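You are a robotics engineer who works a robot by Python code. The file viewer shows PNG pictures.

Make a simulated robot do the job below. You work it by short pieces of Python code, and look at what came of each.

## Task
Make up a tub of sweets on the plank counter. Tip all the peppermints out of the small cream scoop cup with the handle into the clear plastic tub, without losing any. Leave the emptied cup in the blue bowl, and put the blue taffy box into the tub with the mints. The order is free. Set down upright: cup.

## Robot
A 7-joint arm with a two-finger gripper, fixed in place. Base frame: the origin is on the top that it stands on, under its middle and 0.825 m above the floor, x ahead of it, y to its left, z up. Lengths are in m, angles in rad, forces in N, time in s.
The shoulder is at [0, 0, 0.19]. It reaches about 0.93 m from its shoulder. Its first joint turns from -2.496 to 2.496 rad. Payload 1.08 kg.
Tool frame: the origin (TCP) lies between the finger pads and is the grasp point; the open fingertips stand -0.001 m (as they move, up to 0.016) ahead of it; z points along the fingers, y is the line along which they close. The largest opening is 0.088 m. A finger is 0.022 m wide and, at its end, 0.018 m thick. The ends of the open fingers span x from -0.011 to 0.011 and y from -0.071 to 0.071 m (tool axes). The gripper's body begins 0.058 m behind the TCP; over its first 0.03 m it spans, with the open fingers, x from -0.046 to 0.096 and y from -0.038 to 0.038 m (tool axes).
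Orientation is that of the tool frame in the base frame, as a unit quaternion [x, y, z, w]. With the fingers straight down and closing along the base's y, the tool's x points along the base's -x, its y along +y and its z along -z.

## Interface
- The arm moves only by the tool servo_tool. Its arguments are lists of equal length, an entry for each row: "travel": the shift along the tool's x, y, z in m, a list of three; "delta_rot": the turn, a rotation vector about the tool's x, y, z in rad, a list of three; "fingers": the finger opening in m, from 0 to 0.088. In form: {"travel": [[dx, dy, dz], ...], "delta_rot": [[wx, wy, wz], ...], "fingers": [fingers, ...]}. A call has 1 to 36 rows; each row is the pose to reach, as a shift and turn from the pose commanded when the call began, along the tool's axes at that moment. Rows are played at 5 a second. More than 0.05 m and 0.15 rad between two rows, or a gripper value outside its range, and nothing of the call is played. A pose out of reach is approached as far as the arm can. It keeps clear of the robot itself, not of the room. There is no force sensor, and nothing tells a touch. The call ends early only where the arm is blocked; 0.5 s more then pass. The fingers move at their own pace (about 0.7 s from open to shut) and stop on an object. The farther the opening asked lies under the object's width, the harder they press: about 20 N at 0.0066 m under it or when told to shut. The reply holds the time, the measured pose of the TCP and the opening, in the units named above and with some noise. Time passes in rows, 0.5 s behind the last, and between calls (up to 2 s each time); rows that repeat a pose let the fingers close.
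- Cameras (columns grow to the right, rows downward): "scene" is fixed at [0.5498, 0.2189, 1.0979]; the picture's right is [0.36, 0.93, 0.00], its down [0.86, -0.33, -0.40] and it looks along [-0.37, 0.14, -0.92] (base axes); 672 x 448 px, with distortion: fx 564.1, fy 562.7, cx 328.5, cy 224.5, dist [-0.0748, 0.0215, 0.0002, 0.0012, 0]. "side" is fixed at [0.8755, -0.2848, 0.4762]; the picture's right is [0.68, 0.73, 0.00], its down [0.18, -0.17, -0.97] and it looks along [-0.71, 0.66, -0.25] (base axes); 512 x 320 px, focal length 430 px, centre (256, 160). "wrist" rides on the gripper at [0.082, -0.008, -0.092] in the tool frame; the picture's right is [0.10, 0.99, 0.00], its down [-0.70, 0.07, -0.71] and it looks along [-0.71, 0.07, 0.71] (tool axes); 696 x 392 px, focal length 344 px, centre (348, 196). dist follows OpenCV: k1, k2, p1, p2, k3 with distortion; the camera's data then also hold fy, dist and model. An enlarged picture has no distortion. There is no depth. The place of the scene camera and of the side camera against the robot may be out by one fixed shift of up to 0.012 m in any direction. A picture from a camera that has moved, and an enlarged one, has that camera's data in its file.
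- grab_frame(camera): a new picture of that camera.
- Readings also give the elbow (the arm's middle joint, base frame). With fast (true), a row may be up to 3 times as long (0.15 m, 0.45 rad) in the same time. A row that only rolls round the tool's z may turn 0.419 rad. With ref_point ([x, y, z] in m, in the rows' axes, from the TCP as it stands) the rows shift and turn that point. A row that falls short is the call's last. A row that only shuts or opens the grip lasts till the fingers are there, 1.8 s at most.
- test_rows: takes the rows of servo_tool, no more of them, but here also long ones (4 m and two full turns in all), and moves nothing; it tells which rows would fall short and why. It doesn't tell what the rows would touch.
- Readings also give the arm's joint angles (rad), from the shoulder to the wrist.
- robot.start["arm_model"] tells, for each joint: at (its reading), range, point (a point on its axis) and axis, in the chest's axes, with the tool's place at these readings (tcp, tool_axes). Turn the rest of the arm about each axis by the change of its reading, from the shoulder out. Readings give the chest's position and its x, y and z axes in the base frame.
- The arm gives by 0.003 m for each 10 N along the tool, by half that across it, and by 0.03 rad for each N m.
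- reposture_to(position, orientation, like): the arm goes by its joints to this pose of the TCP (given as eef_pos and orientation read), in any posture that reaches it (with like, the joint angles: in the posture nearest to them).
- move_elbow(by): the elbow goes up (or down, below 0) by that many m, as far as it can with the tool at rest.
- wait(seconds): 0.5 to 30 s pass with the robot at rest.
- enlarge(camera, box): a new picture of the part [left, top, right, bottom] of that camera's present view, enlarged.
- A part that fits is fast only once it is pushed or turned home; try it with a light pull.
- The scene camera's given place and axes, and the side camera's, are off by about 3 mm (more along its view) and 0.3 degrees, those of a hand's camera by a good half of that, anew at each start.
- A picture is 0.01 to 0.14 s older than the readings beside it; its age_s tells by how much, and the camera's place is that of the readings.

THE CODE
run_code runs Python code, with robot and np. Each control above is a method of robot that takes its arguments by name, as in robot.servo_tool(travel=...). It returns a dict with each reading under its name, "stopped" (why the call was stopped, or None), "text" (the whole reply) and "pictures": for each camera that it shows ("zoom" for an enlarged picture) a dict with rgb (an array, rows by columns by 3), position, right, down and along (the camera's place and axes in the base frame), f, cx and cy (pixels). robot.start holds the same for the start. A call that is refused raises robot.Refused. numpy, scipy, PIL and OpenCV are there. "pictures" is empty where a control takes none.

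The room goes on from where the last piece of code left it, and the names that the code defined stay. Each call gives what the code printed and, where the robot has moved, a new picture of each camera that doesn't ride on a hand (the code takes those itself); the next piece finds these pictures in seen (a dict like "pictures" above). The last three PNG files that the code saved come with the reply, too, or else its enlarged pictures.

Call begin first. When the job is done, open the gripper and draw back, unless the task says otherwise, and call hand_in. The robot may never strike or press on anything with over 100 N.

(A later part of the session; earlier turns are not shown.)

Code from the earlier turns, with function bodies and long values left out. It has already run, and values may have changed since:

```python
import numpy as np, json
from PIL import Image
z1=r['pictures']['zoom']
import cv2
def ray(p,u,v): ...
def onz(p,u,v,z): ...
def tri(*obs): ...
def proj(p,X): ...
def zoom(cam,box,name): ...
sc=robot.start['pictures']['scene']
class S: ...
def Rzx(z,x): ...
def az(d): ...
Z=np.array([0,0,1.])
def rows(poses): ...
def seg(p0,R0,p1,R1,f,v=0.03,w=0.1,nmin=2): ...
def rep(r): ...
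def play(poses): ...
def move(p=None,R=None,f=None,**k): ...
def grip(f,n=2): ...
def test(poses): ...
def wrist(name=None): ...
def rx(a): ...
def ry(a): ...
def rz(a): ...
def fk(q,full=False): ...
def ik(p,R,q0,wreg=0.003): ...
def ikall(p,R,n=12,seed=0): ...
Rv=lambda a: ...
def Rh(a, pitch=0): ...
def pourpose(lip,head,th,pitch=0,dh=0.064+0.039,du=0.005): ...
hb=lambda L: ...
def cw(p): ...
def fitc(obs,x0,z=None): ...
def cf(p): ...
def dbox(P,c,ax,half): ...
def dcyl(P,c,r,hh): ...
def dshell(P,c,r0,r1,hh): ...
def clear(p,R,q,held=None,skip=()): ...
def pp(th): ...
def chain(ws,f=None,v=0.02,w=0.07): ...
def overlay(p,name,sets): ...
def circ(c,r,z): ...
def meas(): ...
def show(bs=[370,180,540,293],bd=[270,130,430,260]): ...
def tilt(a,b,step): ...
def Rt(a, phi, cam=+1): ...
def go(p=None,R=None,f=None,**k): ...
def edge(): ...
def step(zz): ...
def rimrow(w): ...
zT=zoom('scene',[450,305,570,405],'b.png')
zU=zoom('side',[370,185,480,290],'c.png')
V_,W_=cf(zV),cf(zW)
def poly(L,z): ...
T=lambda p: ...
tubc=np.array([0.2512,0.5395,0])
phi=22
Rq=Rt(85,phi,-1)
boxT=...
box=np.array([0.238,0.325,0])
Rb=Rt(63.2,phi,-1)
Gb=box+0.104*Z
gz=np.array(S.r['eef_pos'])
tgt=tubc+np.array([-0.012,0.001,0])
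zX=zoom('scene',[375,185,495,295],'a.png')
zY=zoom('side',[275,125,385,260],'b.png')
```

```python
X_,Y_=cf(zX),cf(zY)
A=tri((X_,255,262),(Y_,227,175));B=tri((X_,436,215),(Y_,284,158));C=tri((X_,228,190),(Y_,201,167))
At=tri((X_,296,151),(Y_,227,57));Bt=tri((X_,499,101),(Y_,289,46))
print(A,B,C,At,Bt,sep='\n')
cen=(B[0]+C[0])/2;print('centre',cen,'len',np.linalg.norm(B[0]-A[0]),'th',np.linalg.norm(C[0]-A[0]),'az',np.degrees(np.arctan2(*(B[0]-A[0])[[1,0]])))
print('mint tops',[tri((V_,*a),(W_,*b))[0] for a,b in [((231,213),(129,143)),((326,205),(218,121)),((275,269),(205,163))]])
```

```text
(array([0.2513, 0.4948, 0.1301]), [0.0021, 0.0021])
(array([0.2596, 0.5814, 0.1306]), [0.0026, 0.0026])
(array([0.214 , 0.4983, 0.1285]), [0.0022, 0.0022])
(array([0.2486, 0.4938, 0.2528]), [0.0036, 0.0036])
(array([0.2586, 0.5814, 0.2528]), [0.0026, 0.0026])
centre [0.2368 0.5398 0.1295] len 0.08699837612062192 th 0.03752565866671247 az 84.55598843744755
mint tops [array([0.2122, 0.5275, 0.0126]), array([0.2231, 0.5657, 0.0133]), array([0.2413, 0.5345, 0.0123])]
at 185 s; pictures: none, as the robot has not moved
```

```python
go(S.p+np.array([0.002,0,-0.06]),v=0.006)
go(np.r_[S.p[:2],0.121],v=0.004)
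print(clear(*meas(),np.array(S.r['joint angles']),None,skip=['box']))
zX=zoom('scene',[375,195,485,295],'a.png')
zY=zoom('side',[295,215,365,260],'b.png')
wY=wrist('c.png')
```

```text
t 188.0 pos [0.242, 0.5413, 0.1736] err [0.0008 0.0008 0.0016] rot err [-0.0038 -0.0047  0.0013] open 0.0377 q [-1.044, 0.337, -0.044, 0.262, 0.262, 0.248, -0.522] elbow [0.1632, 0.3197, 0.4692] stopped None
t 192.0 pos [0.2406, 0.5413, 0.1192] err [-0.0006  0.0008 -0.0018] rot err [-0.0054 -0.003   0.0002] open 0.0377 q [-1.052, 0.368, -0.038, 0.269, 0.283, 0.208, -0.562] elbow [0.1673, 0.3284, 0.4303] stopped None
[(0.027, 'tub', 'fing'), (0.043, 'drawers', 'cam'), (0.08, 'tray', 'cam')]
at 192 s; pictures: scene, side, a.png, b.png, c.png
```

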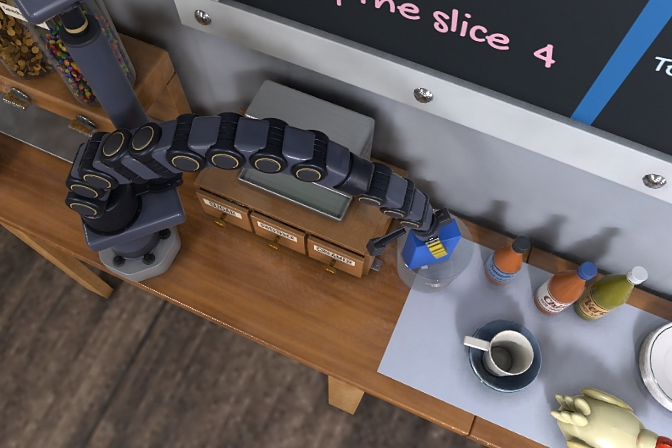

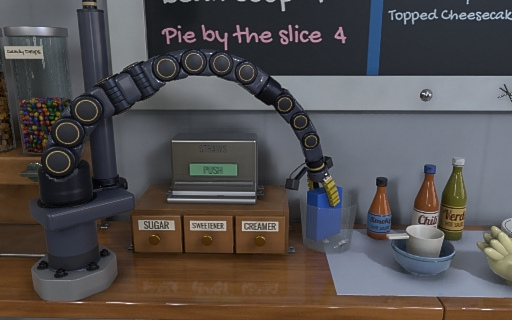

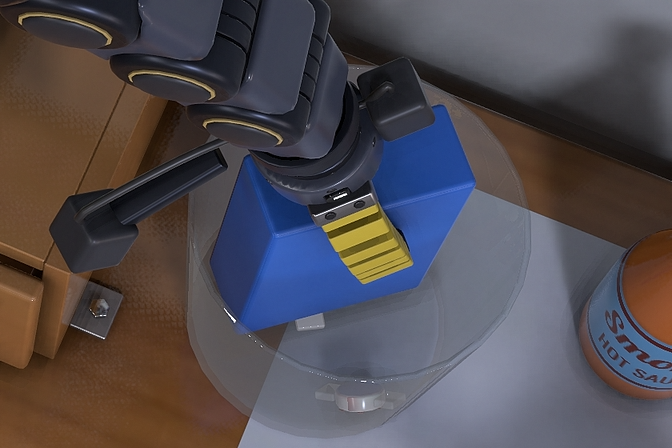

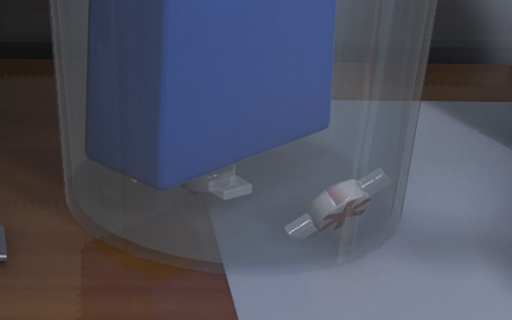

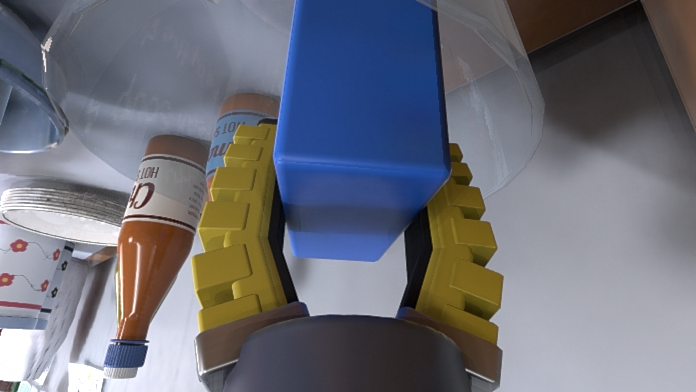

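```python
X_,Y_=cf(zX),cf(zY)
A=tri((X_,238,336),(Y_,162,189));B=tri((X_,417,287),(Y_,329,127));C=tri((X_,210,262),(Y_,86,155))
print(A,B,C,(B[0]+C[0])/2,sep='\n')
go(np.r_[S.p[:2]-[0.001,0],0.1165],v=0.0015)
zY=zoom('side',[295,215,365,260],'a.png')
wZ=wrist('b.png')
```

```text
(array([0.2539, 0.4948, 0.019 ]), [0.0026, 0.0026])
(array([0.2615, 0.581 , 0.0187]), [0.0025, 0.0025])
(array([0.2167, 0.4976, 0.0187]), [0.0024, 0.0024])
[0.2391 0.5393 0.0187]
t 193.4 pos [0.2394, 0.5385, 0.1155] err [-0.0008 -0.002  -0.001 ] rot err [-0.0038 -0.0047  0.0013] open 0.0377 q [-1.054, 0.37, -0.038, 0.271, 0.288, 0.202, -0.567] elbow [0.1714, 0.3304, 0.4337] stopped None
at 193 s; pictures: scene, side, a.png, b.png
```

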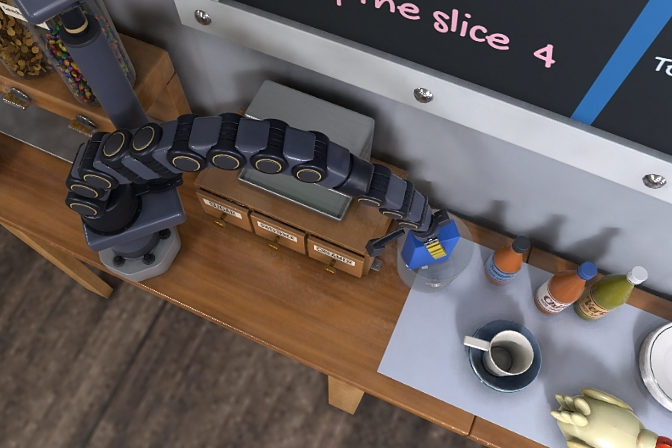

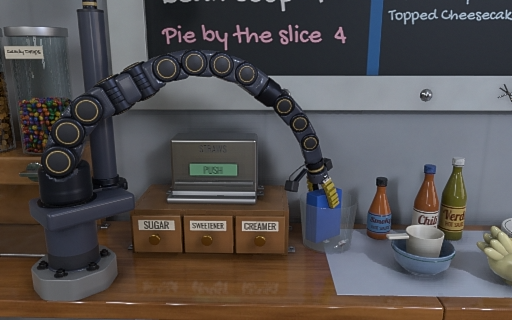

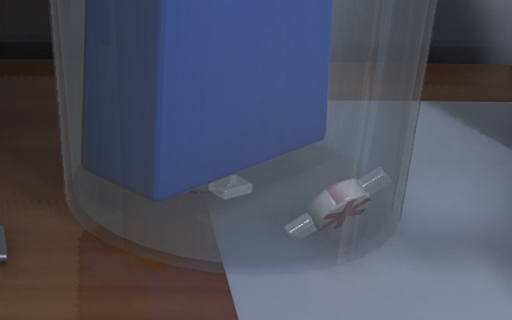

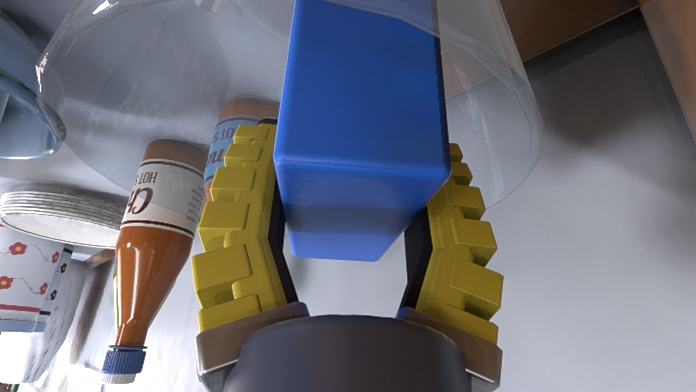

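```python
go(np.r_[S.p[:2]+[0,0.0007],0.1153],v=0.0015)
play([(S.p,S.R,f) for f in [0.03,0.034,0.038,0.042,0.047,0.047]])
robot.wait(seconds=1.0)
zY=zoom('side',[285,170,375,260],'a.png')
wZ=wrist('b.png')
```

```text
t 193.9 pos [0.2395, 0.5408, 0.1166] err [-0.0007 -0.0004  0.0013] rot err [-0.0024 -0.0034  0.0015] open 0.0377 q [-1.052, 0.37, -0.038, 0.269, 0.286, 0.204, -0.565] elbow [0.1689, 0.3346, 0.4296] stopped None
t 195.5 pos [0.2381, 0.5409, 0.1143] err [-0.0021 -0.0003 -0.001 ] rot err [-0.0021  0.0027 -0.0002] open 0.0483 q [-1.054, 0.372, -0.037, 0.269, 0.291, 0.202, -0.569] elbow [0.1701, 0.3302, 0.4285] stopped None
at 197 s; pictures: scene, side, a.png, b.png
```

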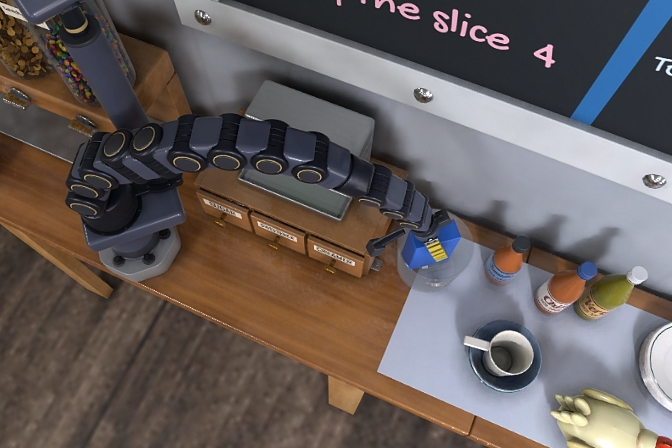

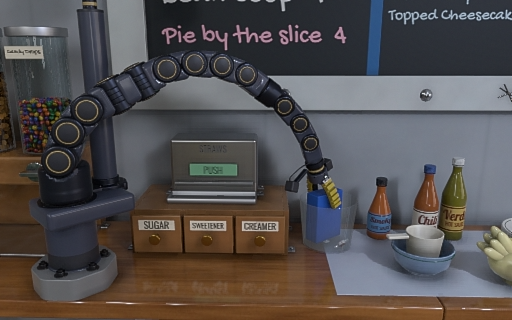

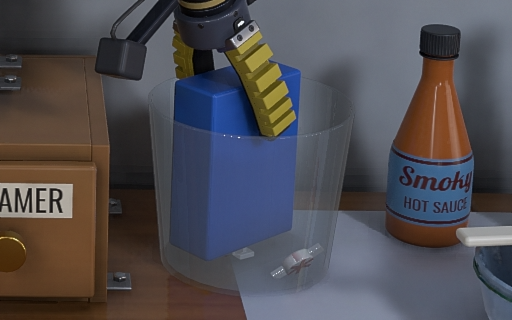

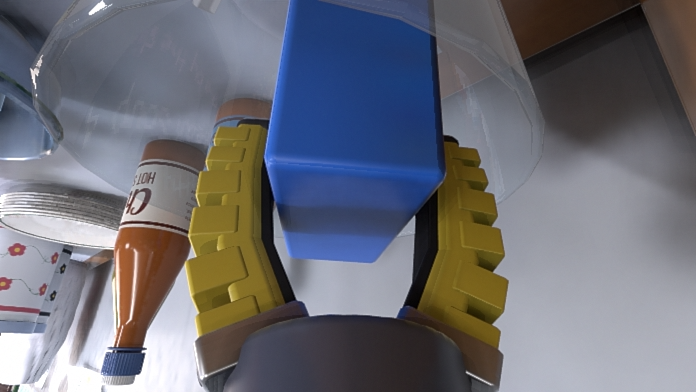

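```python
go(S.p+np.array([0,-0.003,0.06]),v=0.004)
go(S.p+np.array([0.01,-0.03,0.06]),v=0.01)
go([0.34,0.30,0.30],Rt(50,10,-1),v=0.015,w=0.05)
go([0.42,0.10,0.33],Rv(195),0.088,v=0.02,w=0.06)
robot.wait(seconds=3)
zZ=zoom('scene',[380,195,560,400],'a.png')
zZ2=zoom('side',[290,170,470,290],'b.png')
now=robot.grab_frame(camera='scene')['pictures']['scene']
a=cv2.GaussianBlur(now['rgb'],(3,3),0).astype(int);b=cv2.GaussianBlur(sc['rgb'],(3,3),0).astype(int)
Image.fromarray(np.clip(np.abs(a-b)*3,0,255).astype(np.uint8)).save('c.png')
```

```text
t 201.2 pos [0.239, 0.5381, 0.1755] err [-0.0012 -0.0001  0.0002] rot err [ 0.0007  0.0026 -0.0001] open 0.0483 q [-1.037, 0.328, -0.049, 0.267, 0.278, 0.246, -0.529] elbow [0.1588, 0.3194, 0.4716] stopped None
t 203.5 pos [0.2513, 0.5088, 0.2343] err [ 0.0011  0.0006 -0.001 ] rot err [ 0.0005 -0.0002 -0.0007] open 0.0483 q [-1.009, 0.274, -0.031, 0.286, 0.269, 0.279, -0.567] elbow [0.1651, 0.2866, 0.5182] stopped None
t 208.4 pos [0.3405, 0.2998, 0.3] err [ 0.0005 -0.0002  0.    ] rot err [ 0.0003  0.0001 -0.0001] open 0.0483 q [-0.637, 0.152, -0.063, 0.367, 0.168, 0.351, -0.237] elbow [0.1817, 0.1685, 0.5929] stopped None
t 211.9 pos [0.418, 0.0985, 0.3297] err [-0.002  -0.0015 -0.0003] rot err [ 0.0022 -0.0017 -0.0032] open 0.0879 q [-0.211, 0.162, -0.014, 0.312, 0.028, 0.469, -0.04] elbow [0.2462, 0.0564, 0.6031] stopped None
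at 215 s; pictures: scene, side, a.png, b.png, c.png
```

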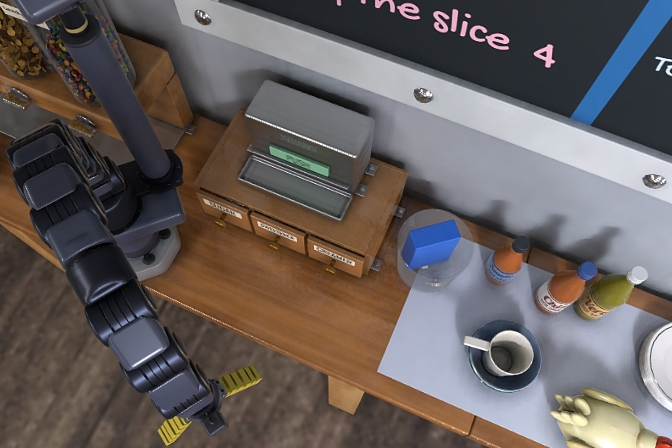

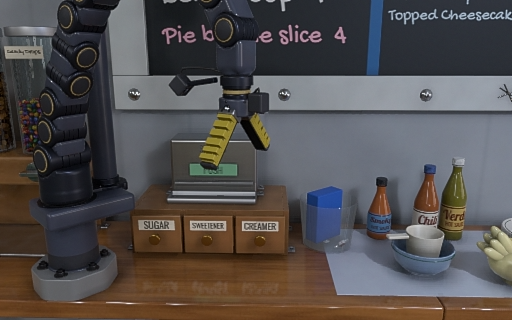

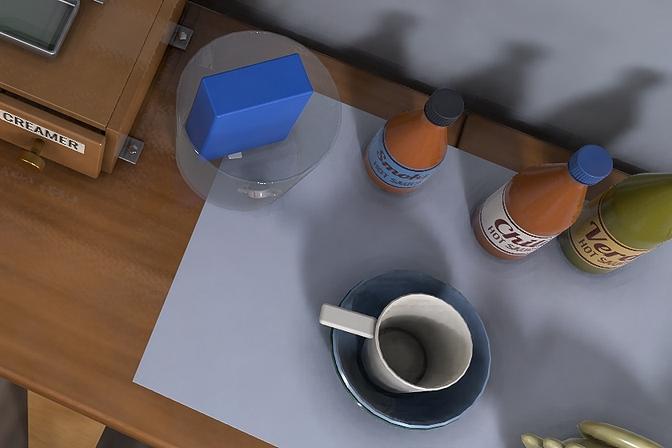

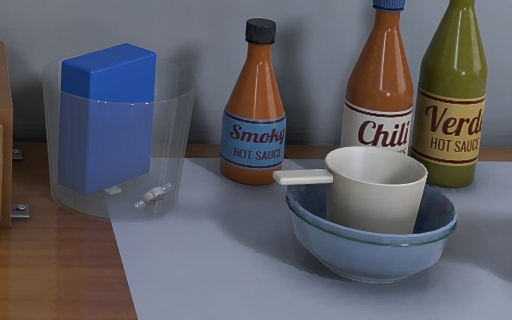

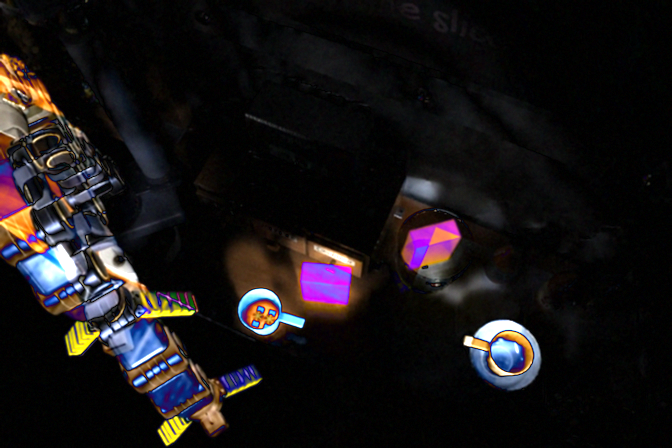

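```python
# at the start: the two top mints were centred in the cup; find the height at which their midpoint lies on the cup's axis
for zz in [0.012,0.021,0.030,0.039]:
    m=(onz(z1,162,315,zz)+onz(z1,209,331,zz))/2;print(zz,'offset from axis',np.round(m[:2]-onz(z1,169.5,287,.0845)[:2],4))
T_,U_=cf(zT),cf(zU)
print('cup rim',fitc([(T_,[(240,195),(330,112),(437,215),(345,309),(268,135),(408,143),(268,270),(410,278)]),(U_,[(198,136),(255,122),(314,152),(258,167)])],[.48,.586,.04,.088]))
print('cup floor',fitc([(T_,[(275,181),(320,200),(344,250),(330,285),(255,184)])],[.48,.586,.028,0],z=.008))
Z_=cf(zZ);print('tub rim now',fitc([(Z_,[(176,108),(260,31),(341,110),(260,184)])],[.25,.54,.07,0],z=.1195))
```

```text
0.012 offset from axis [-0.0019 -0.    ]
0.021 offset from axis [0.0005 0.0002]
0.03 offset from axis [0.003  0.0004]
0.039 offset from axis [0.0055 0.0006]
cup rim (array([0.4805, 0.5877, 0.04  , 0.088 ]), np.float64(1.76))
cup floor (array([0.482 , 0.5877, 0.0266, 0.    ]), np.float64(0.21))
tub rim now (array([0.2528, 0.5392, 0.0716, 0.    ]), np.float64(0.04))
at 215 s; pictures: none, as the robot has not moved
```

Request:
hand_in()

```text
Handed in.
```

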